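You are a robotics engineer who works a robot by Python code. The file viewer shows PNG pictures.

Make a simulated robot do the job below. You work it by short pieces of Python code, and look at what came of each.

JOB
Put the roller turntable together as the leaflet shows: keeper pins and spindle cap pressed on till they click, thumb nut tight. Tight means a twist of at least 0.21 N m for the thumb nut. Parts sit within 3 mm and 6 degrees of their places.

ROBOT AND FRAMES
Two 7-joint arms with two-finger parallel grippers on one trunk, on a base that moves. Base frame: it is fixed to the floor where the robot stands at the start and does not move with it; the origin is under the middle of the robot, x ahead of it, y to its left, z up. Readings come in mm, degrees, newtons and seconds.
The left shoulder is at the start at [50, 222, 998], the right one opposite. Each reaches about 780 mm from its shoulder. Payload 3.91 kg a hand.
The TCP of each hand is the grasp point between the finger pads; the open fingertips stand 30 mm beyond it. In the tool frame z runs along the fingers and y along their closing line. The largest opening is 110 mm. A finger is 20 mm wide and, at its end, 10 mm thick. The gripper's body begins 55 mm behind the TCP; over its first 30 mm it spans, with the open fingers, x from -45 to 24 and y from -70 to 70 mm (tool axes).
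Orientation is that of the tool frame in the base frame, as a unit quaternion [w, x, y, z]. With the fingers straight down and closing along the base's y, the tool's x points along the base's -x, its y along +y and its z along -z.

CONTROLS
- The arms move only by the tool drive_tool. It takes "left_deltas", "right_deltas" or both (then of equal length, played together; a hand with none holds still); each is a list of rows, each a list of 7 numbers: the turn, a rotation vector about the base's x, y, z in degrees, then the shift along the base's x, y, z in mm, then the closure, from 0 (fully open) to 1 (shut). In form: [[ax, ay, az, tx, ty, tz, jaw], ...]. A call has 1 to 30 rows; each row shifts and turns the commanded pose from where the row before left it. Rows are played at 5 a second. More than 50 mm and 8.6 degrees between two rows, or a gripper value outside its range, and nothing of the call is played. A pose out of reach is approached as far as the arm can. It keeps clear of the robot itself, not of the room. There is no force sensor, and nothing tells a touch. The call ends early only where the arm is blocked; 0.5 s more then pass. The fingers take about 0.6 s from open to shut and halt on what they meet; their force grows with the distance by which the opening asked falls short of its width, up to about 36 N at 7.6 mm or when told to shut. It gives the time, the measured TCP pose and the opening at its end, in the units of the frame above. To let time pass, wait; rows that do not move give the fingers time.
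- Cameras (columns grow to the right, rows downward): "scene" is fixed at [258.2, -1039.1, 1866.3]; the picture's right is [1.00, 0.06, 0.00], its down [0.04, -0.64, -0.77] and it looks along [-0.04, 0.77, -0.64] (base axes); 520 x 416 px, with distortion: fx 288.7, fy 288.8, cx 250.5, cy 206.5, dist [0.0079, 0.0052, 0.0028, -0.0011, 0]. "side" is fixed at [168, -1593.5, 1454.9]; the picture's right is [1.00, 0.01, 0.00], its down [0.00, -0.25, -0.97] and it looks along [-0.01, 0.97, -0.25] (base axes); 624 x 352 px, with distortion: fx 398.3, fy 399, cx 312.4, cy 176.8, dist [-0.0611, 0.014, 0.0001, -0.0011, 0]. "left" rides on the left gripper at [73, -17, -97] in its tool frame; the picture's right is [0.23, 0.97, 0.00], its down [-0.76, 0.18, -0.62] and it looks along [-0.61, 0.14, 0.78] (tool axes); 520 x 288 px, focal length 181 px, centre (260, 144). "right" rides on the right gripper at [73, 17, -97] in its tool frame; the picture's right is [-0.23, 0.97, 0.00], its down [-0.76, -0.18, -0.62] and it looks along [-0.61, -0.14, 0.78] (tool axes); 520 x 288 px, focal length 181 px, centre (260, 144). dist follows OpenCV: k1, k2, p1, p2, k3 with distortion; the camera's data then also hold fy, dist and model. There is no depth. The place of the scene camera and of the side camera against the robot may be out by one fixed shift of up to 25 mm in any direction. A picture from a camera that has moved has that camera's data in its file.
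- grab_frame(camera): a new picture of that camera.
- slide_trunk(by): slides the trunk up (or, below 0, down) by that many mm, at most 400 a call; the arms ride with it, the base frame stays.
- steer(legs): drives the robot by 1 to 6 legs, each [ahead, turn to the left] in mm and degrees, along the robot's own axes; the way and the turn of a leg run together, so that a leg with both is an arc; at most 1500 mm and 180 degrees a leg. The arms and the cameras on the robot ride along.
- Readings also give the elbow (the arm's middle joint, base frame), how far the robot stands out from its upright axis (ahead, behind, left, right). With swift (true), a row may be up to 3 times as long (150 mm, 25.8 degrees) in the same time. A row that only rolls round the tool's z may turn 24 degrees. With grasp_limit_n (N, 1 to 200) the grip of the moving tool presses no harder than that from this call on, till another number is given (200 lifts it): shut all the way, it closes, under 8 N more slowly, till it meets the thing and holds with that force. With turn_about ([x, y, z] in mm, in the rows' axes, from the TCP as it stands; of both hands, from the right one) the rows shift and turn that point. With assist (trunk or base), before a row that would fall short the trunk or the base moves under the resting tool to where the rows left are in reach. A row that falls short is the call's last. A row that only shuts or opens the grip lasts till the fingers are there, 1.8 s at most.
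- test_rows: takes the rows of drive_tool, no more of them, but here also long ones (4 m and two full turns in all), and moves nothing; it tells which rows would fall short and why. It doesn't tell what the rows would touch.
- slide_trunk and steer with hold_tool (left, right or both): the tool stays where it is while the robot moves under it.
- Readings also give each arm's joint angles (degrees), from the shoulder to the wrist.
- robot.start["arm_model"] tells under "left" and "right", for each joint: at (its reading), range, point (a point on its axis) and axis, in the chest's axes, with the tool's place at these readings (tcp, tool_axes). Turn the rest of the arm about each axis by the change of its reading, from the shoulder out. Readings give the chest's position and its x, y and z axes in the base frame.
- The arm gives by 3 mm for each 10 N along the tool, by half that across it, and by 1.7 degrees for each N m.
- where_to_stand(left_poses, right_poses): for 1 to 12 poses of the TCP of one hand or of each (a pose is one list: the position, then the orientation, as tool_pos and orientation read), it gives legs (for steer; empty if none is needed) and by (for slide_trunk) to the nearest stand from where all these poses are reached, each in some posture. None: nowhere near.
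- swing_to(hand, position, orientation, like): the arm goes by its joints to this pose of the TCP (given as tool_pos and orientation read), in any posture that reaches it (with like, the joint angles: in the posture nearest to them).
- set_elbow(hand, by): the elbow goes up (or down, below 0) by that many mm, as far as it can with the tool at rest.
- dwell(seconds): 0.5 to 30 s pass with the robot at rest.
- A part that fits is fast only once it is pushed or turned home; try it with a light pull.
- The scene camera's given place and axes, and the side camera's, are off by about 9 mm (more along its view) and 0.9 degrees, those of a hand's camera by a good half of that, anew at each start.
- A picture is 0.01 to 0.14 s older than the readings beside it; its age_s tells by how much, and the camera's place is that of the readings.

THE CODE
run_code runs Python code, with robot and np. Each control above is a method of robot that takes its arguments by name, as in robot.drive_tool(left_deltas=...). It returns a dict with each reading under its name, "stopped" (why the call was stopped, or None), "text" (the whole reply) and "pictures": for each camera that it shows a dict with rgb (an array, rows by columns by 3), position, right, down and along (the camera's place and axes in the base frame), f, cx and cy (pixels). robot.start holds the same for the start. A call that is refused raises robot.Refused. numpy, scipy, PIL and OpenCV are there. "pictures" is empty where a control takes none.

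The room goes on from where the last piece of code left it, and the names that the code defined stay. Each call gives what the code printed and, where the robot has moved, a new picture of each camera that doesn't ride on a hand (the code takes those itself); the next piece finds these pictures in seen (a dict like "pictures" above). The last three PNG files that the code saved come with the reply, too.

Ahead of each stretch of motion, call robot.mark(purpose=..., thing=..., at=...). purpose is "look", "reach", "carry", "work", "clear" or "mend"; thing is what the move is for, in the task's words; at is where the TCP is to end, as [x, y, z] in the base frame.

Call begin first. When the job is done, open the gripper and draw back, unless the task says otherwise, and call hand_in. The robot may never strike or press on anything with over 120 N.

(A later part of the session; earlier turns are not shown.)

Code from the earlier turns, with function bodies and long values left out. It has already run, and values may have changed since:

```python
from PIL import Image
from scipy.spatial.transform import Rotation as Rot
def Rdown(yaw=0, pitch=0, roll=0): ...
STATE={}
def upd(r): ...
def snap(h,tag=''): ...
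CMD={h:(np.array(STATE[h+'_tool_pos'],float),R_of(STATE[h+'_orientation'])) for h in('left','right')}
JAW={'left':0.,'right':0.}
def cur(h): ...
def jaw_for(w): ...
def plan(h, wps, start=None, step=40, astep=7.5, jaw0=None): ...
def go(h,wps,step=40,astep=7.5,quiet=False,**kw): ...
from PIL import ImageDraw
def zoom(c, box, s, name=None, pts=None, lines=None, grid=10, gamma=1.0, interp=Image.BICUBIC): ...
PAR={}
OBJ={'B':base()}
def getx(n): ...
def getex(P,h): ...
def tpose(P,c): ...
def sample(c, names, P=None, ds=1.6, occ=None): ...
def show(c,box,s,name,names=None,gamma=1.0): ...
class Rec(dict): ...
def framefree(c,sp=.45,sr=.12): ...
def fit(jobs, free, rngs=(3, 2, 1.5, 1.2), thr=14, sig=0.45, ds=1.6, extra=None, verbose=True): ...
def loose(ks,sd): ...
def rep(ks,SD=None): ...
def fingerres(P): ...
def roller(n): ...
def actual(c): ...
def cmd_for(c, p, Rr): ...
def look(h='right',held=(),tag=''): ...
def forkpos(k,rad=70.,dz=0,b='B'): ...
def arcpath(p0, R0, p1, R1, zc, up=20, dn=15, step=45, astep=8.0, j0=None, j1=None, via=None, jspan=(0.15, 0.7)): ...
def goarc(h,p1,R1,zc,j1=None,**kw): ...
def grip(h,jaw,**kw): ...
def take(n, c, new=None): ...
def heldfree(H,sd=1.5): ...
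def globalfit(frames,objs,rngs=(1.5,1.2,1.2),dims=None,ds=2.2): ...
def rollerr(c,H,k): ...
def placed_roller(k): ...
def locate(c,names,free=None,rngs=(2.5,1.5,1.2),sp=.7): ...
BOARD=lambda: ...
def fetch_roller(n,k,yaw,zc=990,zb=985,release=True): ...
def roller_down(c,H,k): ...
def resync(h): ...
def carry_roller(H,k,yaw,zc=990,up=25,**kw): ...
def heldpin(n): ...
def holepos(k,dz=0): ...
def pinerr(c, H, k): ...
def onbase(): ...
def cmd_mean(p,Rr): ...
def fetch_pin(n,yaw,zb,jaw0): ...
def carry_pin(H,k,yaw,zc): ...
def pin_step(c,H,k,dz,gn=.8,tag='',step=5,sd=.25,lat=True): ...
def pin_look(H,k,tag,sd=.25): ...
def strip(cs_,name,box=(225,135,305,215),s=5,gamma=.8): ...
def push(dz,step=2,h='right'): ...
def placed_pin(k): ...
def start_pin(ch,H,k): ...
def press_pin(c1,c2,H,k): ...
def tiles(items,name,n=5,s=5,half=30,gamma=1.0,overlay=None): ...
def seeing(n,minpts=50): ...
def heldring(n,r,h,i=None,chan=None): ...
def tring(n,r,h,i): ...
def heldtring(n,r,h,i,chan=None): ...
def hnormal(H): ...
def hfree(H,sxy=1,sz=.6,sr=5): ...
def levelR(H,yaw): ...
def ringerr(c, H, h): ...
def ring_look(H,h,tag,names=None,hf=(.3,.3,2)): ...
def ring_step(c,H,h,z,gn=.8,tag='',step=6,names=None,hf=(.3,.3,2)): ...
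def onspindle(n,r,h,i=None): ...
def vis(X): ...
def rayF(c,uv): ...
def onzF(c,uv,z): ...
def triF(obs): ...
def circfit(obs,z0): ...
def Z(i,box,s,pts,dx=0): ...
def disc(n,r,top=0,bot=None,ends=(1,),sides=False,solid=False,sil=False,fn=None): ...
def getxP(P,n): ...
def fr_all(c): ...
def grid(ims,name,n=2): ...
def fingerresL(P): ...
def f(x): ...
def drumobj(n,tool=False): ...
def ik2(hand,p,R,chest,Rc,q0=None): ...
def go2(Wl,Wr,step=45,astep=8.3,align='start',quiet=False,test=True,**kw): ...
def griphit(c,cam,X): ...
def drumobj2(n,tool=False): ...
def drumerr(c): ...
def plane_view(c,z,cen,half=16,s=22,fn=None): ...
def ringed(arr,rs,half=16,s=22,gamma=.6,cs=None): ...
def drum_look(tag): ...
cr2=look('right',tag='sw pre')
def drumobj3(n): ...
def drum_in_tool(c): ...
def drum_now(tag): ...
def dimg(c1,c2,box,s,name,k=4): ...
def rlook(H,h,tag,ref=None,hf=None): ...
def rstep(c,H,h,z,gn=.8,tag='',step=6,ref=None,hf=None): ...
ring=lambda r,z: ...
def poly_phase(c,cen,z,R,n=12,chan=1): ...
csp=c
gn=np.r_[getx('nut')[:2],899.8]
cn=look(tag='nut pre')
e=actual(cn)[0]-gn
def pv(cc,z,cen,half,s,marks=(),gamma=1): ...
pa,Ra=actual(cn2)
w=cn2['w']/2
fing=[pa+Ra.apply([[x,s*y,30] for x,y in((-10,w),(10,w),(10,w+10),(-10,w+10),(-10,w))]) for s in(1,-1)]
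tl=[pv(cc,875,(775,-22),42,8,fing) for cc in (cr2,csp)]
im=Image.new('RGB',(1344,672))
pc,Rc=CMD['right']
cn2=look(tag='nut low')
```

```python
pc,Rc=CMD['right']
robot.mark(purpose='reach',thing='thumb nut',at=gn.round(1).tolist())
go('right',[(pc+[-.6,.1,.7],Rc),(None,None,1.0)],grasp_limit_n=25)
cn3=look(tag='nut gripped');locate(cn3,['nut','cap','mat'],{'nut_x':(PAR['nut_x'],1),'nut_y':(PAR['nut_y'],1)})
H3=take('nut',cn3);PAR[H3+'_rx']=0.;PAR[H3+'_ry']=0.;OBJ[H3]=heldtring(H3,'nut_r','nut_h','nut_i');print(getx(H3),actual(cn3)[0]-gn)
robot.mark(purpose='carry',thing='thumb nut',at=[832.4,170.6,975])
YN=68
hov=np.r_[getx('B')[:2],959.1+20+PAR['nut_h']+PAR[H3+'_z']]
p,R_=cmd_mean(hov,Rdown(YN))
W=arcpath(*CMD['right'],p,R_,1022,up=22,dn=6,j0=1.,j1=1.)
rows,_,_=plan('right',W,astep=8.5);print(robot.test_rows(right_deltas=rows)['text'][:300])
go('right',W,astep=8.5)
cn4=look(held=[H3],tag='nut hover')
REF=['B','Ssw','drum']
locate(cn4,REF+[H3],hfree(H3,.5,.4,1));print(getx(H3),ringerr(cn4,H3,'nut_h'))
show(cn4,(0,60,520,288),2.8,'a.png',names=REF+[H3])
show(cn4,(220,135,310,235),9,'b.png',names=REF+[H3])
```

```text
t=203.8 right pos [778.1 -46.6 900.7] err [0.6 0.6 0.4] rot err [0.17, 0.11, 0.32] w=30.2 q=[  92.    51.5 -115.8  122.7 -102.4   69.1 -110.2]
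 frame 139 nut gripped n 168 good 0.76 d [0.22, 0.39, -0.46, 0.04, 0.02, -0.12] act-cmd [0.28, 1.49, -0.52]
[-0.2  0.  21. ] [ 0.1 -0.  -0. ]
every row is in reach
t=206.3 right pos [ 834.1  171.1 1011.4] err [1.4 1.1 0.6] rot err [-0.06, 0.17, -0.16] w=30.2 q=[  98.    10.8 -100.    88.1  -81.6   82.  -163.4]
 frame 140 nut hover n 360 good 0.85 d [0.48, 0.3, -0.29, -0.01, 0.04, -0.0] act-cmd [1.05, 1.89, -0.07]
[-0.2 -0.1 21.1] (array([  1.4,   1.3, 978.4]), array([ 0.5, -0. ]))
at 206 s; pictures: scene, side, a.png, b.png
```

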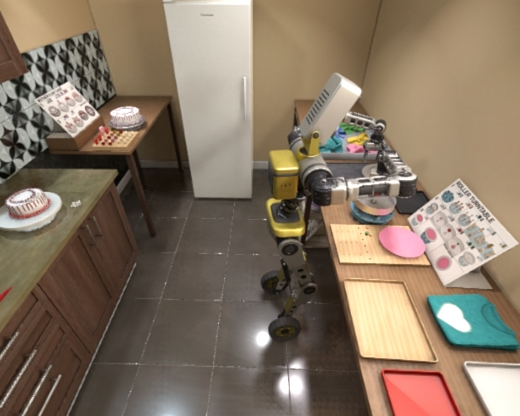

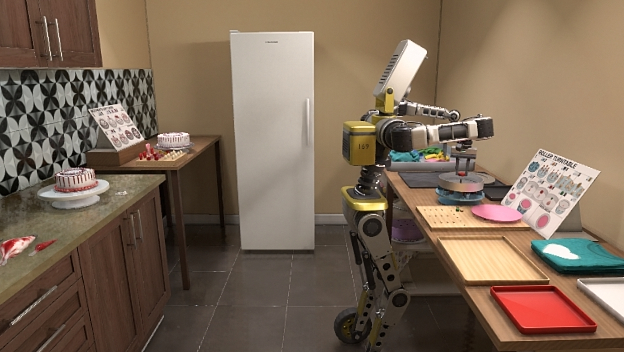

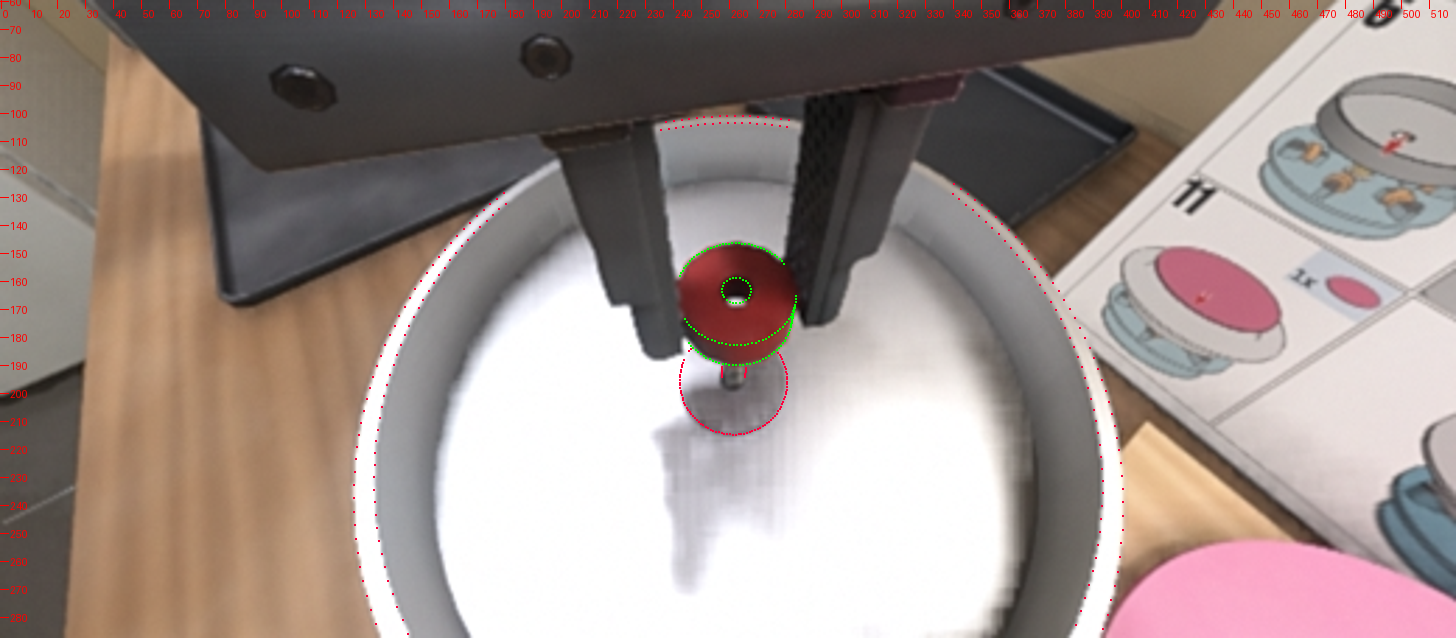

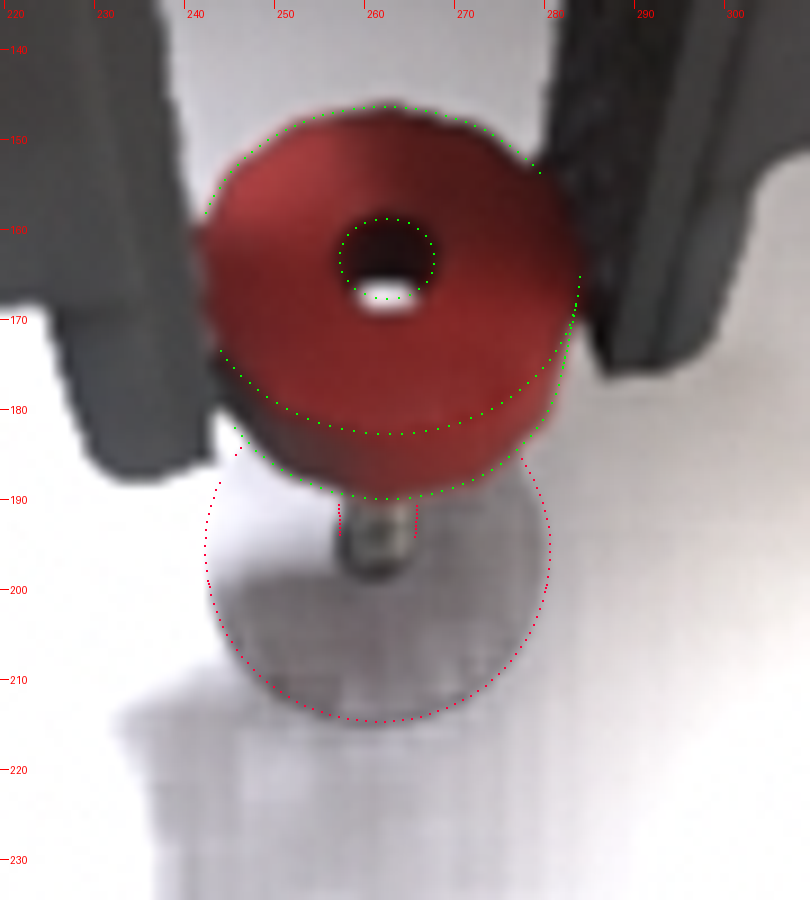

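```python
c=rstep(cn4,H3,'nut_h',961.2,gn=.75,tag='nut low',step=9,ref=REF,hf=(.2,.2,.5));cn5=c
d,_=ringerr(c,H3,'nut_h')
show(c,(0,60,520,288),2.8,'a.png',names=REF+[H3])
show(c,(225,135,300,215),12,'b.png',names=REF+[H3])
```

```text
frame 141 nut low n 307 good 0.81 d [0.1, -0.06, -0.15, -0.04, 0.07, -0.0] act-cmd [0.88, 2.36, -0.47]
   nut low held [-0.2, -0.17, 21.05] err [0.18, 0.84, 960.81] tilt [ 0.5 -0.1] w 30.2
at 207 s; pictures: scene, side, a.png, b.png
```

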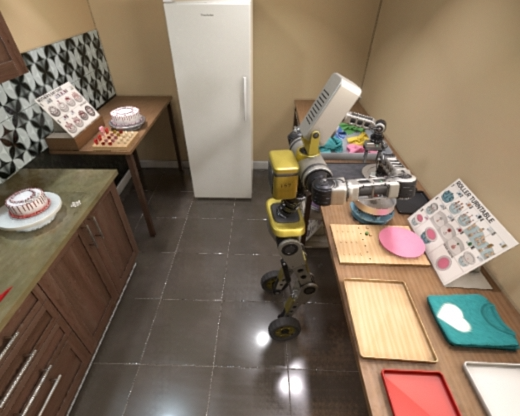

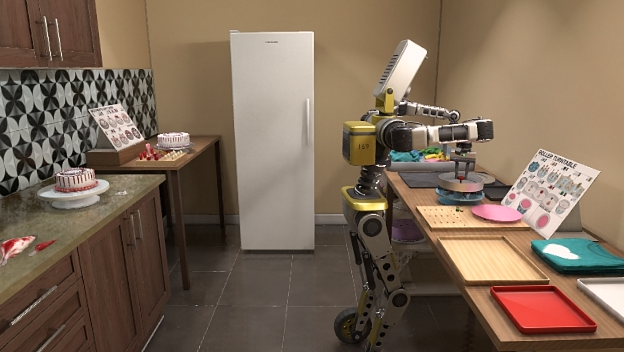

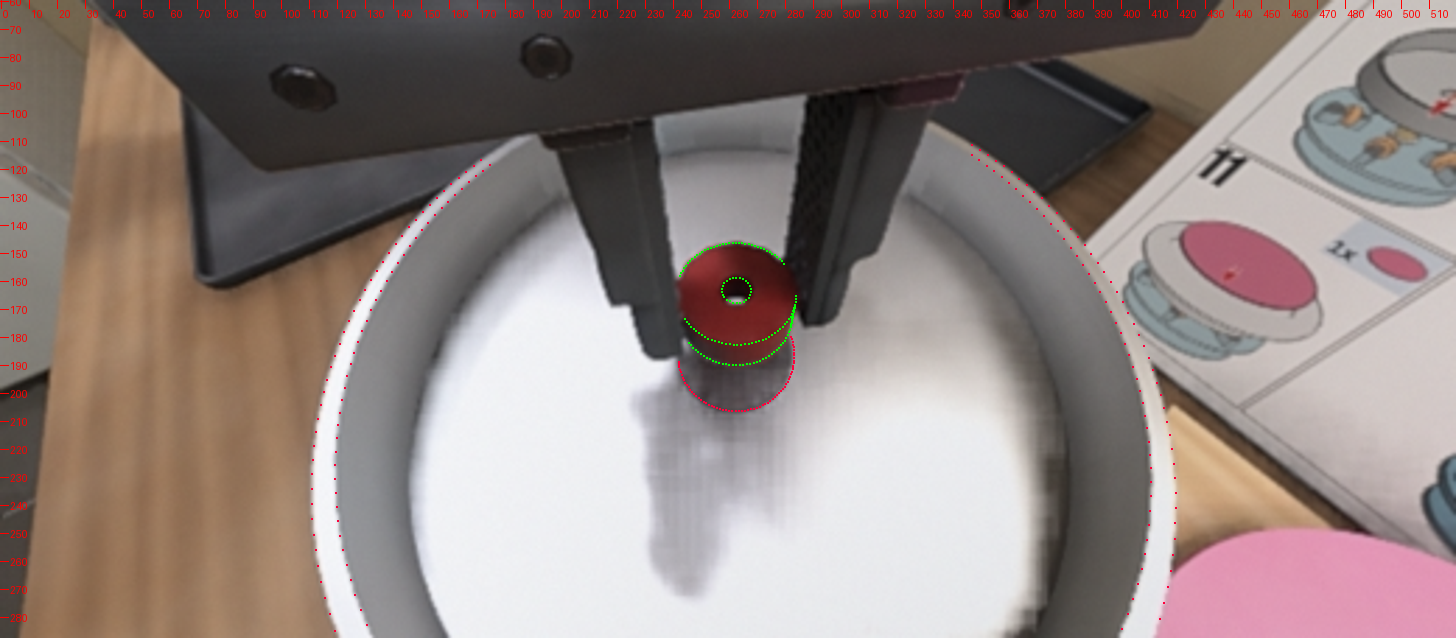

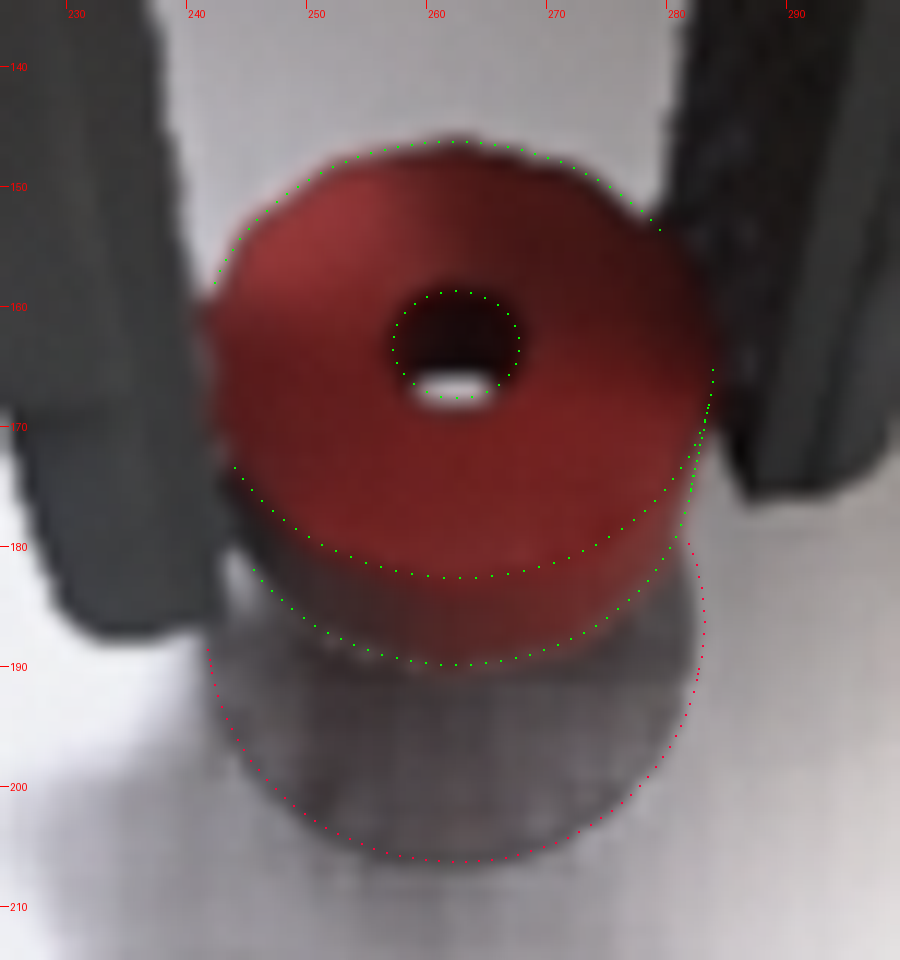

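```python
c=rstep(cn5,H3,'nut_h',959.6,gn=.85,tag='nut tip',step=3,ref=REF,hf=(.2,.2,.5));cn6=c
d,_=ringerr(c,H3,'nut_h')
if np.hypot(*d[:2])<.7:
    c=rstep(cn6,H3,'nut_h',955.0,gn=.7,tag='nut on',step=1.6,ref=REF,hf=(.2,.4,.5));cn6=c
show(c,(225,135,300,215),12,'b.png',names=REF+[H3])
```

```text
frame 142 nut tip n 305 good 0.85 d [0.53, 0.55, -0.24, -0.01, 0.03, -0.0] act-cmd [0.99, 1.5, -0.14]
   nut tip held [-0.21, -0.18, 21.05] err [0.15, -0.69, 959.92] tilt [ 0.6 -0.2] w 30.2
at 208 s; pictures: scene, side, b.png
```

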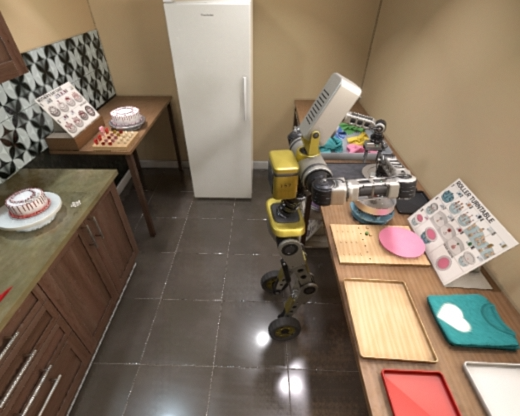

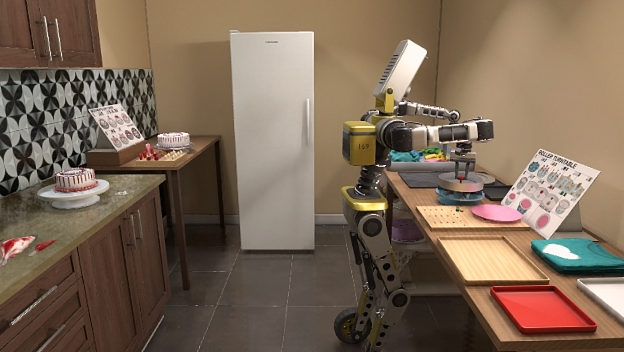

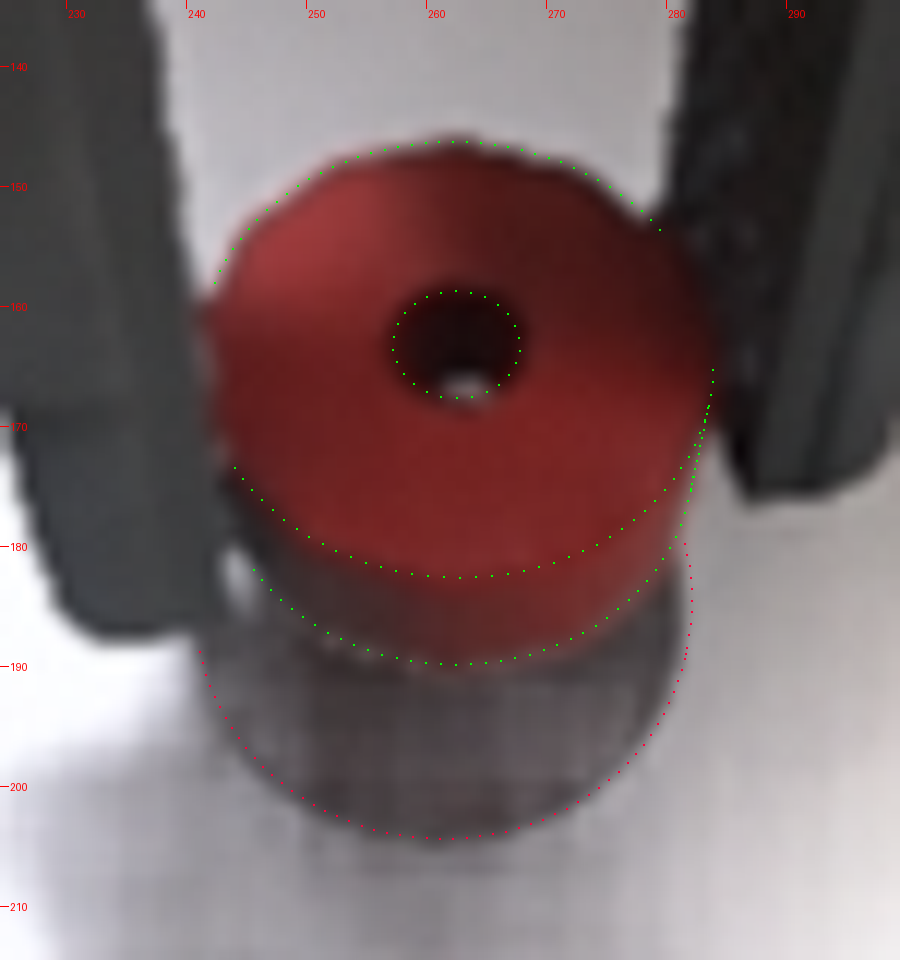

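```python
pc,Rc=cn6['cmd']
go('right',[(pc+[-.1,.4,-.5],Rc),(pc+[-.15,.3,-5],Rc,None,1.6)],quiet=True)
c=rlook(H3,'nut_h','nut on',REF,(.2,.4,.5));cn7=c
show(c,(225,135,300,215),12,'b.png',names=REF+[H3])
```

```text
frame 143 nut on n 303 good 0.85 d [0.33, -0.08, 0.23, -0.06, 0.04, -0.0] act-cmd [1.14, 1.63, -0.97]
   nut on held [-0.19, -0.18, 21.06] err [0.15, -0.33, 954.08] tilt [ 0.6 -0.1] w 30.2
at 209 s; pictures: scene, side, b.png
```

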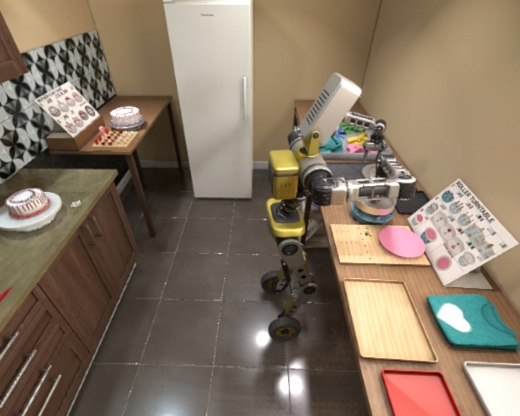

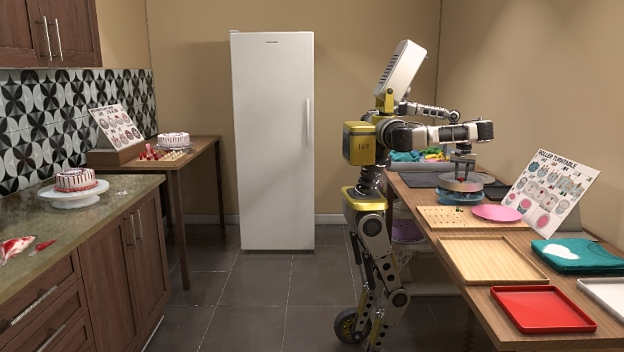

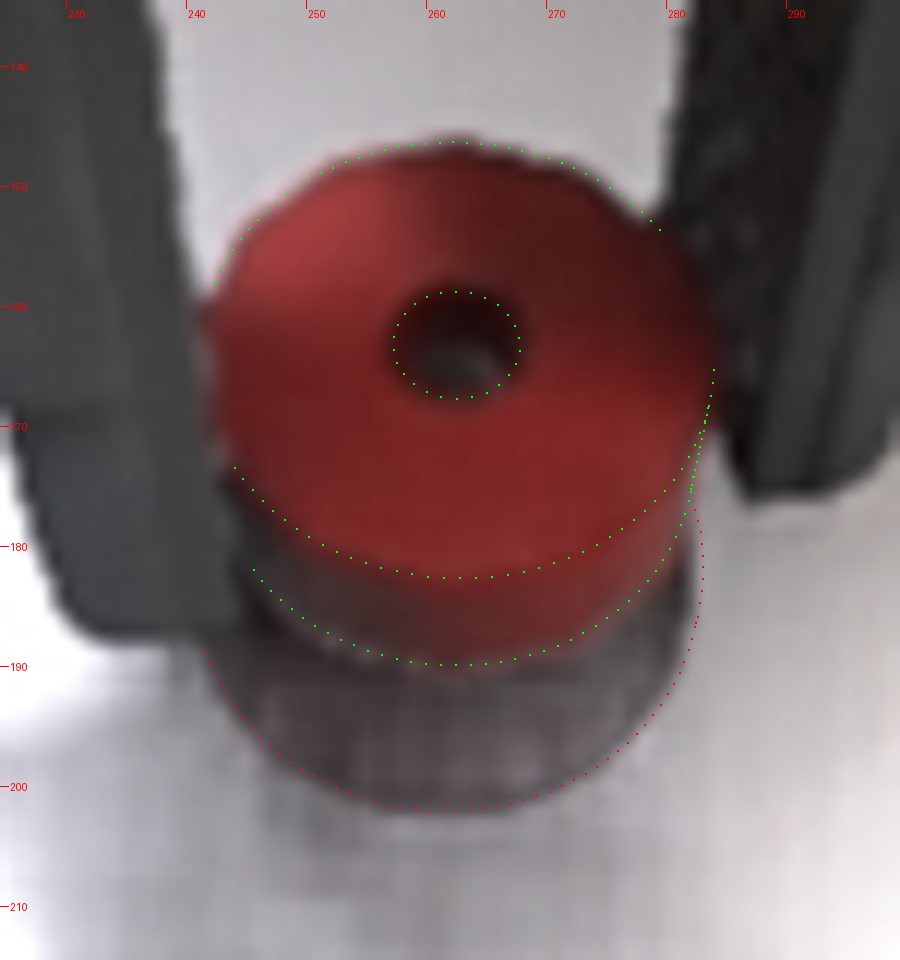

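```python
for i in range(4):
    pc,Rc=CMD['right'];d,_=ringerr(c,H3,'nut_h')
    dz=min(4.5,d[2]-937.0)
    go('right',[(pc+[0,0,-dz],Rc,None,2.3)],quiet=True)
    c=rlook(H3,'nut_h','nut down',REF,(.2,.4,.5))
    if (actual(c)[0]-c['cmd'][0])[2]>.5: break
cn8=c
show(c,(225,135,300,215),12,'b.png',names=REF+[H3])
```

```text
frame 144 nut down n 298 good 0.8 d [0.04, 0.96, 0.04, -0.01, 0.06, -0.0] act-cmd [0.62, 1.69, 0.15]
   nut down held [-0.2, -0.21, 21.01] err [-0.32, -0.22, 950.76] tilt [ 0.5 -0.2] w 30.2
 frame 145 nut down n 282 good 0.83 d [-0.21, -0.07, -0.11, -0.05, 0.07, -0.0] act-cmd [0.57, 1.91, 0.66]
   nut down held [-0.19, -0.21, 21.04] err [-0.36, -0.04, 946.74] tilt [ 0.5 -0.1] w 30.2
at 210 s; pictures: scene, side, b.png
```

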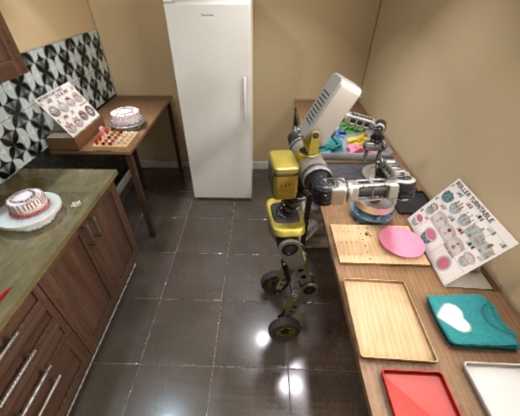

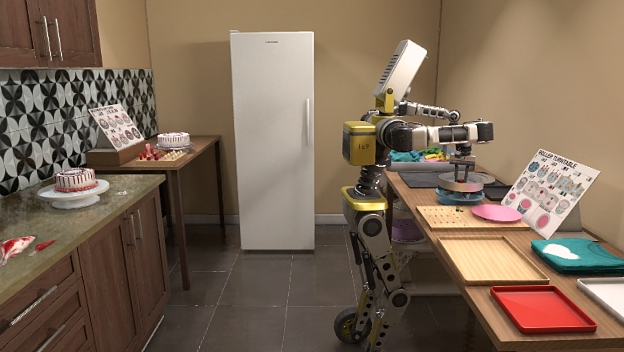

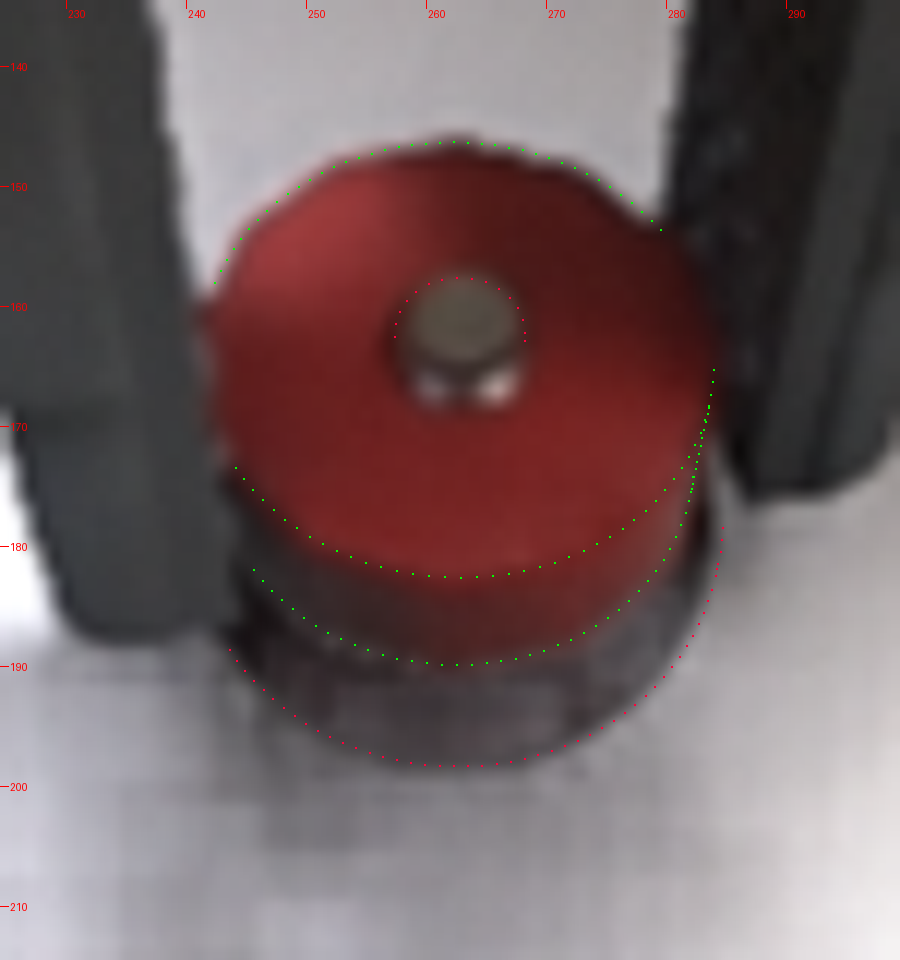

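```python
for i in range(3):
    pc,Rc=CMD['right'];d,_=ringerr(c,H3,'nut_h')
    go('right',[(pc+[.1,0,-3],Rc,None,1.5)],quiet=True)
    c=rlook(H3,'nut_h','nut down',REF,(.2,.4,.5))
    if (actual(c)[0]-c['cmd'][0])[2]>1.8: break
cn8=c
show(c,(225,135,300,215),12,'b.png',names=REF+[H3])
```

```text
frame 146 nut down n 282 good 0.87 d [-0.65, -0.42, -0.22, -0.07, 0.05, -0.0] act-cmd [1.11, 2.0, 0.79]
   nut down held [-0.16, -0.23, 21.07] err [0.26, 0.03, 943.83] tilt [ 0.6 -0.1] w 30.2
 frame 147 nut down n 282 good 0.86 d [-0.64, -0.39, -0.23, -0.07, 0.05, -0.0] act-cmd [1.04, 2.02, 3.77]
   nut down held [-0.16, -0.21, 21.08] err [0.27, 0.05, 943.81] tilt [ 0.6 -0. ] w 30.2
at 212 s; pictures: scene, side, b.png
```

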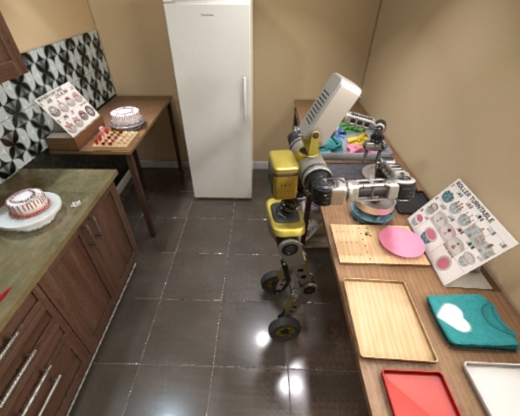

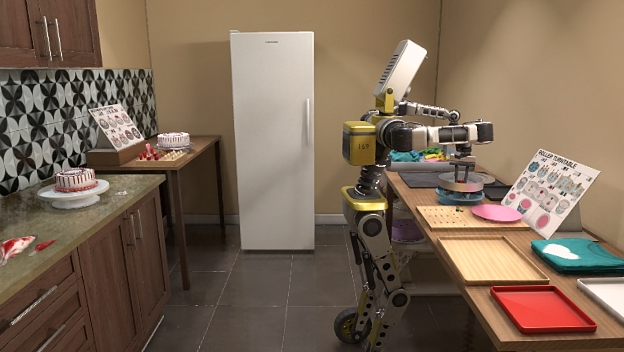

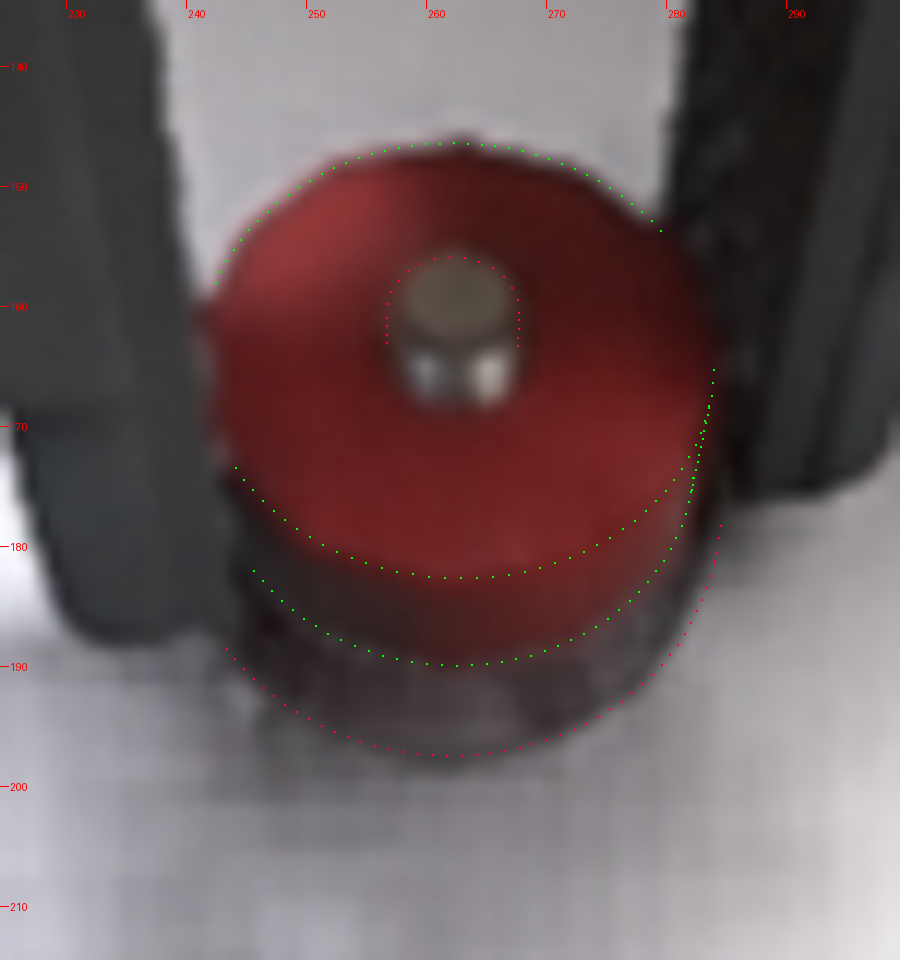

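```python
def roll(deg,per=20,jaw=None,**kw):
    # deg>0: clockwise seen from above
    p,Rr=CMD['right'];ax=Rr.apply([0,0,1.]);n=int(np.ceil(abs(deg)/per-1e-9));j=JAW['right'] if jaw is None else jaw
    r=upd(robot.drive_tool(right_deltas=[[*map(float,ax*deg/n),0.,0.,0.,float(j)]]*n,**kw));JAW['right']=j
    R1=Rot.from_rotvec(np.radians(ax*deg))*Rr;CMD['right']=(p,R1);pa,Ra=cur('right')
    if r['stopped']: print('STOPPED',r['text'])
    print(f"t={r['time']} err {pa-p} rot err {np.round(np.degrees((Ra*R1.inv()).as_rotvec()),2).tolist()} w={STATE['right_grip_width']} q={np.array(STATE['right_joint angles'])}");return r
sd0=snap('side');print(cur('right')[0]-CMD['right'][0],np.degrees((cur('right')[1]*CMD['right'][1].inv()).as_rotvec()).round(2).tolist())
robot.mark(purpose='work',thing='thumb nut',at=[832.4,170.6,971])
roll(110,per=16,grasp_limit_n=20)
c=rlook(H3,'nut_h','turn 110',REF,(.2,.4,.5));cn9=c
show(c,(225,135,300,215),11,'b.png',names=REF+[H3])
def sidecmp(s0,name):
    s1=snap('side');a=zoom(s0,(428,170,492,210),11,None,grid=0);b=zoom(s1,(428,170,492,210),11,None,grid=0)
    im=Image.new('RGB',(a.width*2,a.height));im.paste(a,(0,0));im.paste(b,(a.width,0));im.save(name);return s1
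sidecmp(sd0,'a.png')
```

```text
[2.  2.3 4. ] [0.1, 0.14, -0.22]
t=213.5 err [1.8 2.7 3.6] rot err [0.17, -0.06, 0.42] w=30.2 q=[  97.7    9.9 -106.4   88.5  -81.7   75.2  -53.6]
 frame 149 turn 110 n 282 good 0.84 d [0.31, 0.02, -0.92, 0.07, 0.06, -0.0] act-cmd [1.05, 2.15, 3.46]
   turn 110 held [-0.16, -0.24, 21.09] err [0.19, 0.09, 943.49] tilt [-0.1 -0.7] w 30.2
at 213 s; pictures: scene, side, b.png, a.png
```

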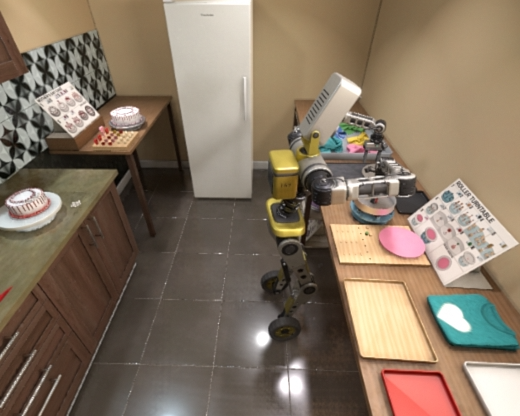

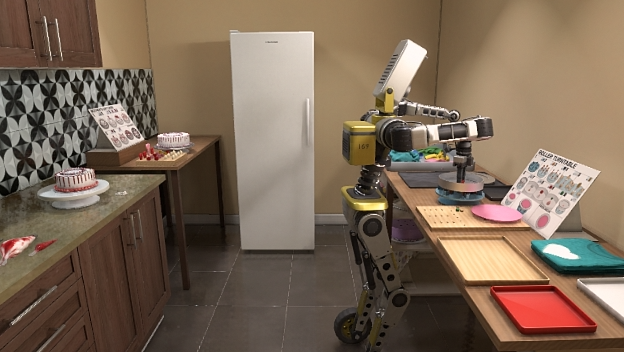

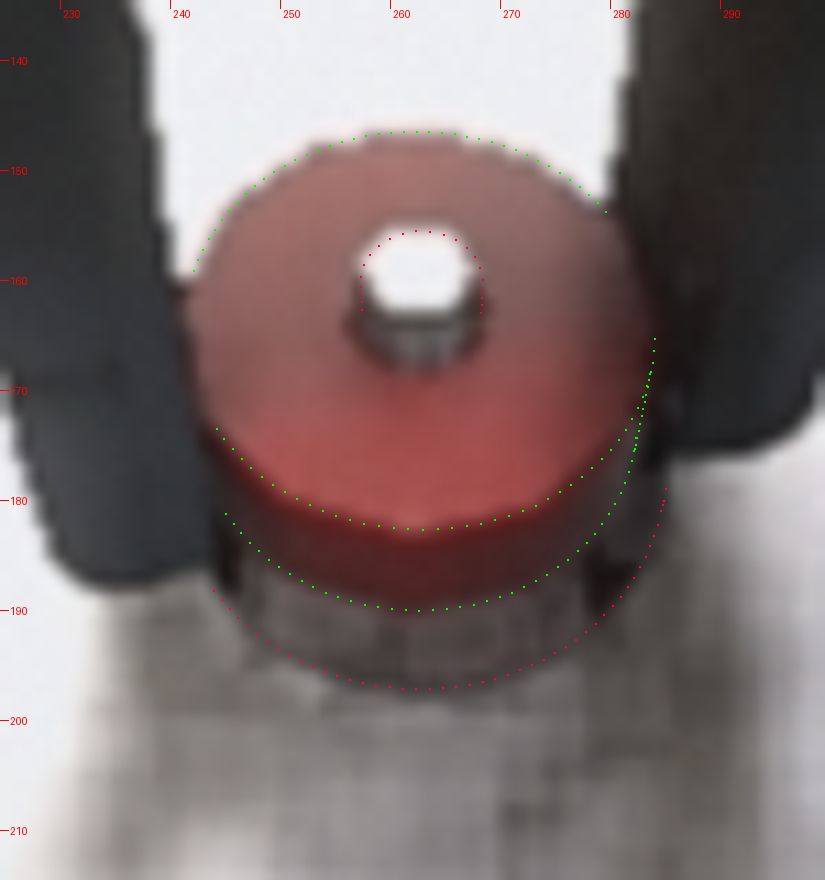

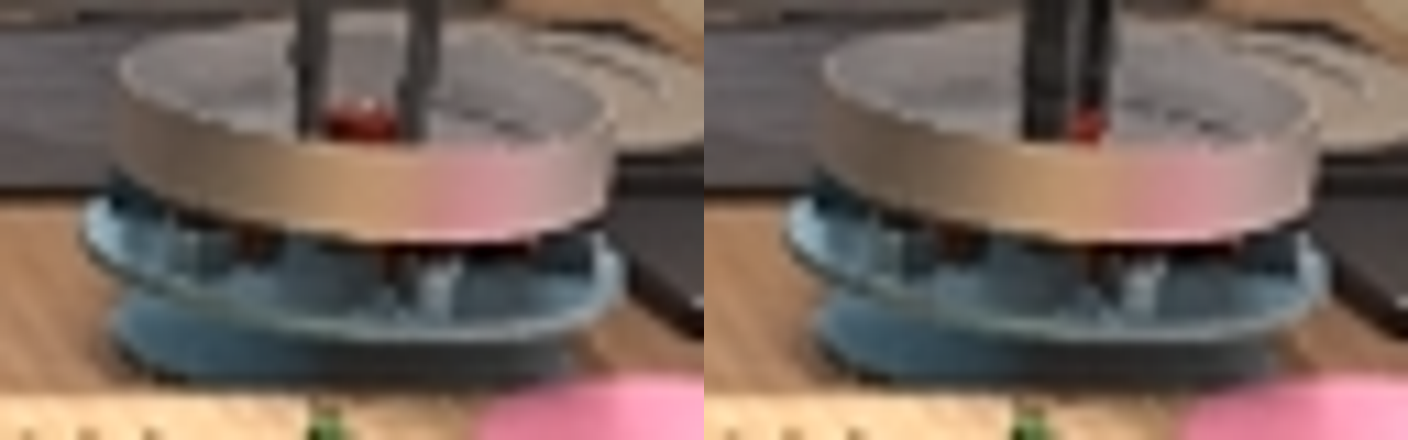

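```python
roll(220,per=22)
c=rlook(H3,'nut_h','turn 330',REF,(.2,.4,.5));cn10=c
show(c,(225,135,300,215),11,'b.png',names=REF+[H3])
sidecmp(sd0,'a.png')
zoom(c,(0,0,520,288),2.4,'c.png',grid=50)
```

```text
t=215.9 err [0.3 1.9 3.7] rot err [-0.25, -0.2, 0.39] w=30.2 q=[ 110.3    4.6 -121.6   88.5  -66.5   62.9  162.5]
 frame 151 turn 330 n 281 good 0.8 d [0.76, -0.33, -0.8, -0.05, -0.03, -0.0] act-cmd [0.82, 2.12, 2.6]
   turn 330 held [-0.12, -0.32, 21.06] err [0.31, 0.02, 942.66] tilt [0.2 0.7] w 30.2
at 216 s; pictures: scene, side, b.png, a.png, c.png
```

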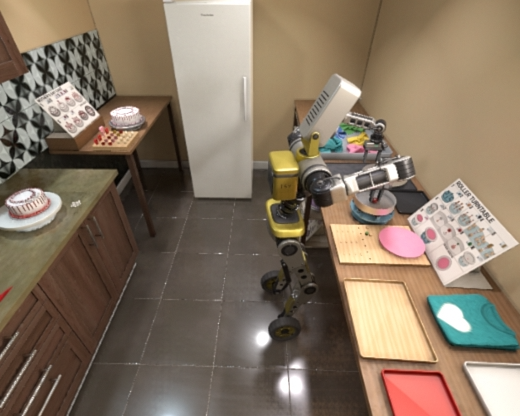

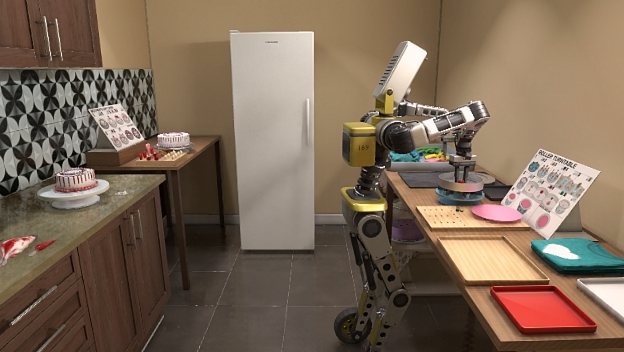

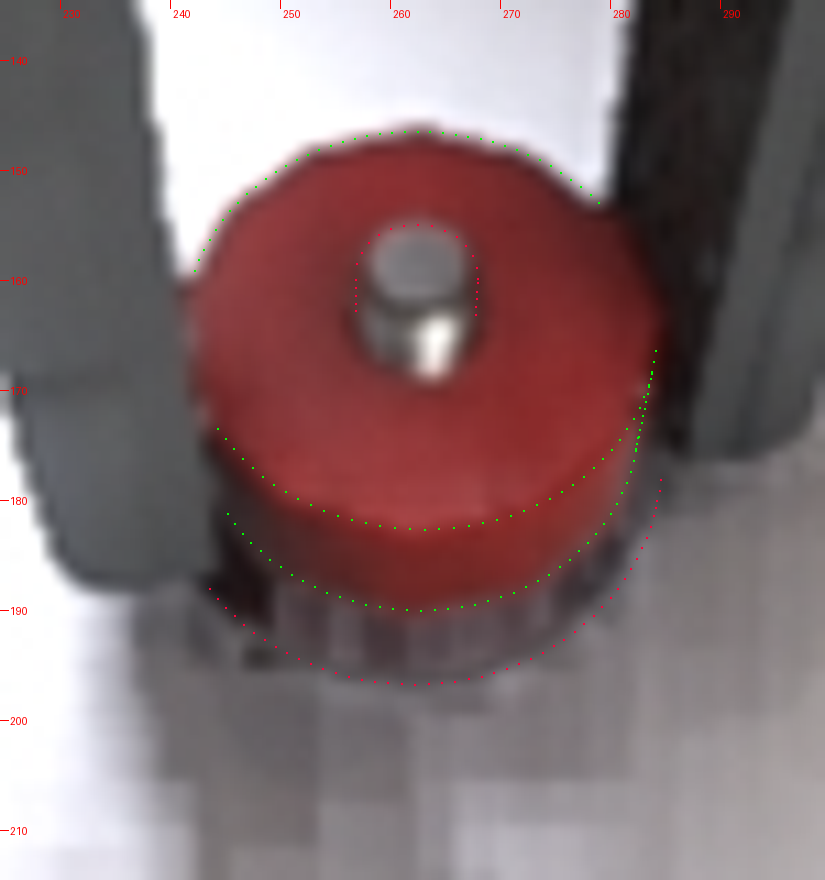

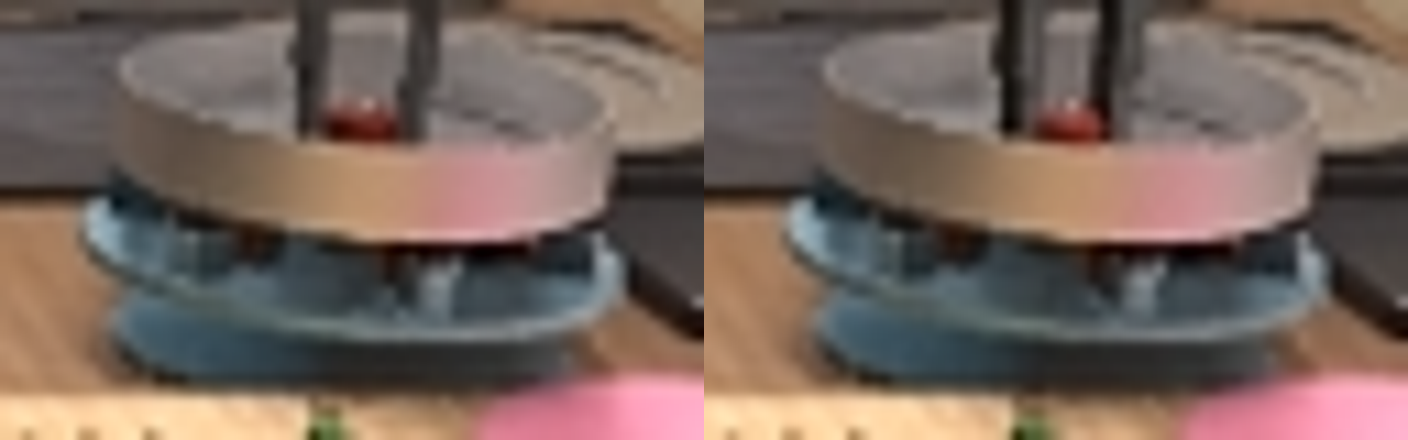

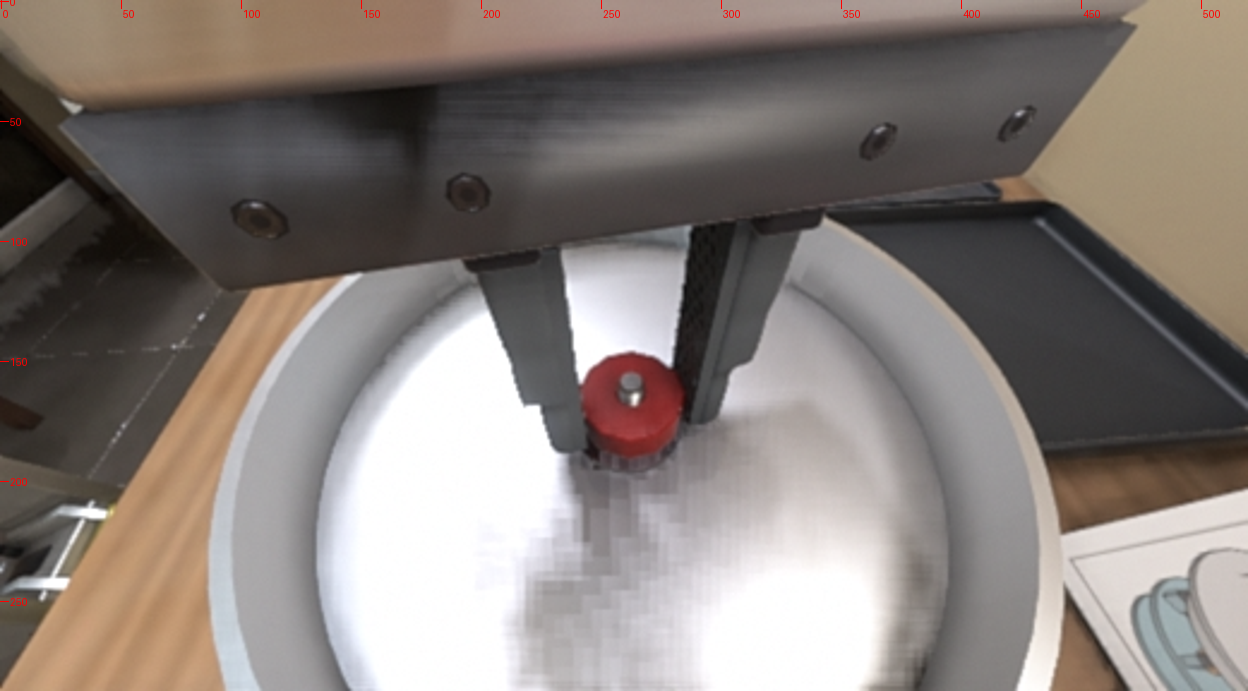

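```python
def regrip(dz,back=330,lim=20,dxy=(0,0)):
    p,Rr=CMD['right'];ax=Rr.apply([0,0,1.]);n=int(np.ceil(back/23.7));jo=jaw_for(41)
    rows=[[0,0,0,float(dxy[0]),float(dxy[1]),float(dz),jo],[0,0,0,0,0,0,jo]]+[[*map(float,-ax*back/n),0.,0.,0.,jo]]*n+[[0,0,0,0,0,0,jaw_for(37)],[0,0,0,0,0,0,1.]]
    r=upd(robot.drive_tool(right_deltas=rows,grasp_limit_n=lim));JAW['right']=1.
    CMD['right']=(p+[dxy[0],dxy[1],dz],Rot.from_rotvec(np.radians(-ax*back))*Rr)
    if r['stopped']: print('STOPPED',r['text'])
    print(f"regrip t={r['time']} err {cur('right')[0]-CMD['right'][0]} w={STATE['right_grip_width']} q={np.array(STATE['right_joint angles'])}")
def nlook(tag):
    c=look(held=[H3],tag=tag);locate(c,REF+[H3],{H3+'_x':(PAR[H3+'_x'],1),H3+'_y':(PAR[H3+'_y'],1),H3+'_z':(PAR[H3+'_z'],1.5)});d,t=ringerr(c,H3,'nut_h')
    print('  ',tag,'held',np.round(getx(H3),2).tolist(),'err',np.round(d,2).tolist(),'w',c['w']);return c
regrip(3.0,dxy=(0,.4));PAR[H3+'_z']+=.5
c1=nlook('regrip 1')
roll(330,per=22);c2=nlook('turn 660')
im=Image.new('RGB',(1500,800));im.paste(show(c1,(225,135,300,215),10,None,names=REF+[H3]),(0,0));im.paste(show(c2,(225,135,300,215),10,None,names=REF+[H3]),(750,0));im.save('b.png')
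```

```text
regrip t=220.4 err [0.1 1.3 0.7] w=30.4 q=[  94.5   10.5 -101.9   88.2  -85.1   79.6 -163. ]
 frame 153 regrip 1 n 282 good 0.85 d [0.67, 0.27, -1.41, -0.06, 0.01, -0.0] act-cmd [0.87, 1.44, -0.38]
   regrip 1 held [-0.51, -0.11, 20.86] err [0.14, -0.04, 942.87] w 30.4
t=223.9 err [ 1.7  1.  -0.9] rot err [-0.25, -0.2, -0.18] w=30.3 q=[ 109.9    4.5 -121.7   88.5  -66.8   62.7  163.2]
 frame 154 turn 660 n 282 good 0.8 d [0.51, -0.15, -1.08, -0.06, -0.02, -0.0] act-cmd [0.86, 1.28, -1.57]
   turn 660 held [-0.6, -0.19, 21.12] err [0.16, 0.04, 941.42] w 30.3
at 224 s; pictures: scene, side, b.png
```

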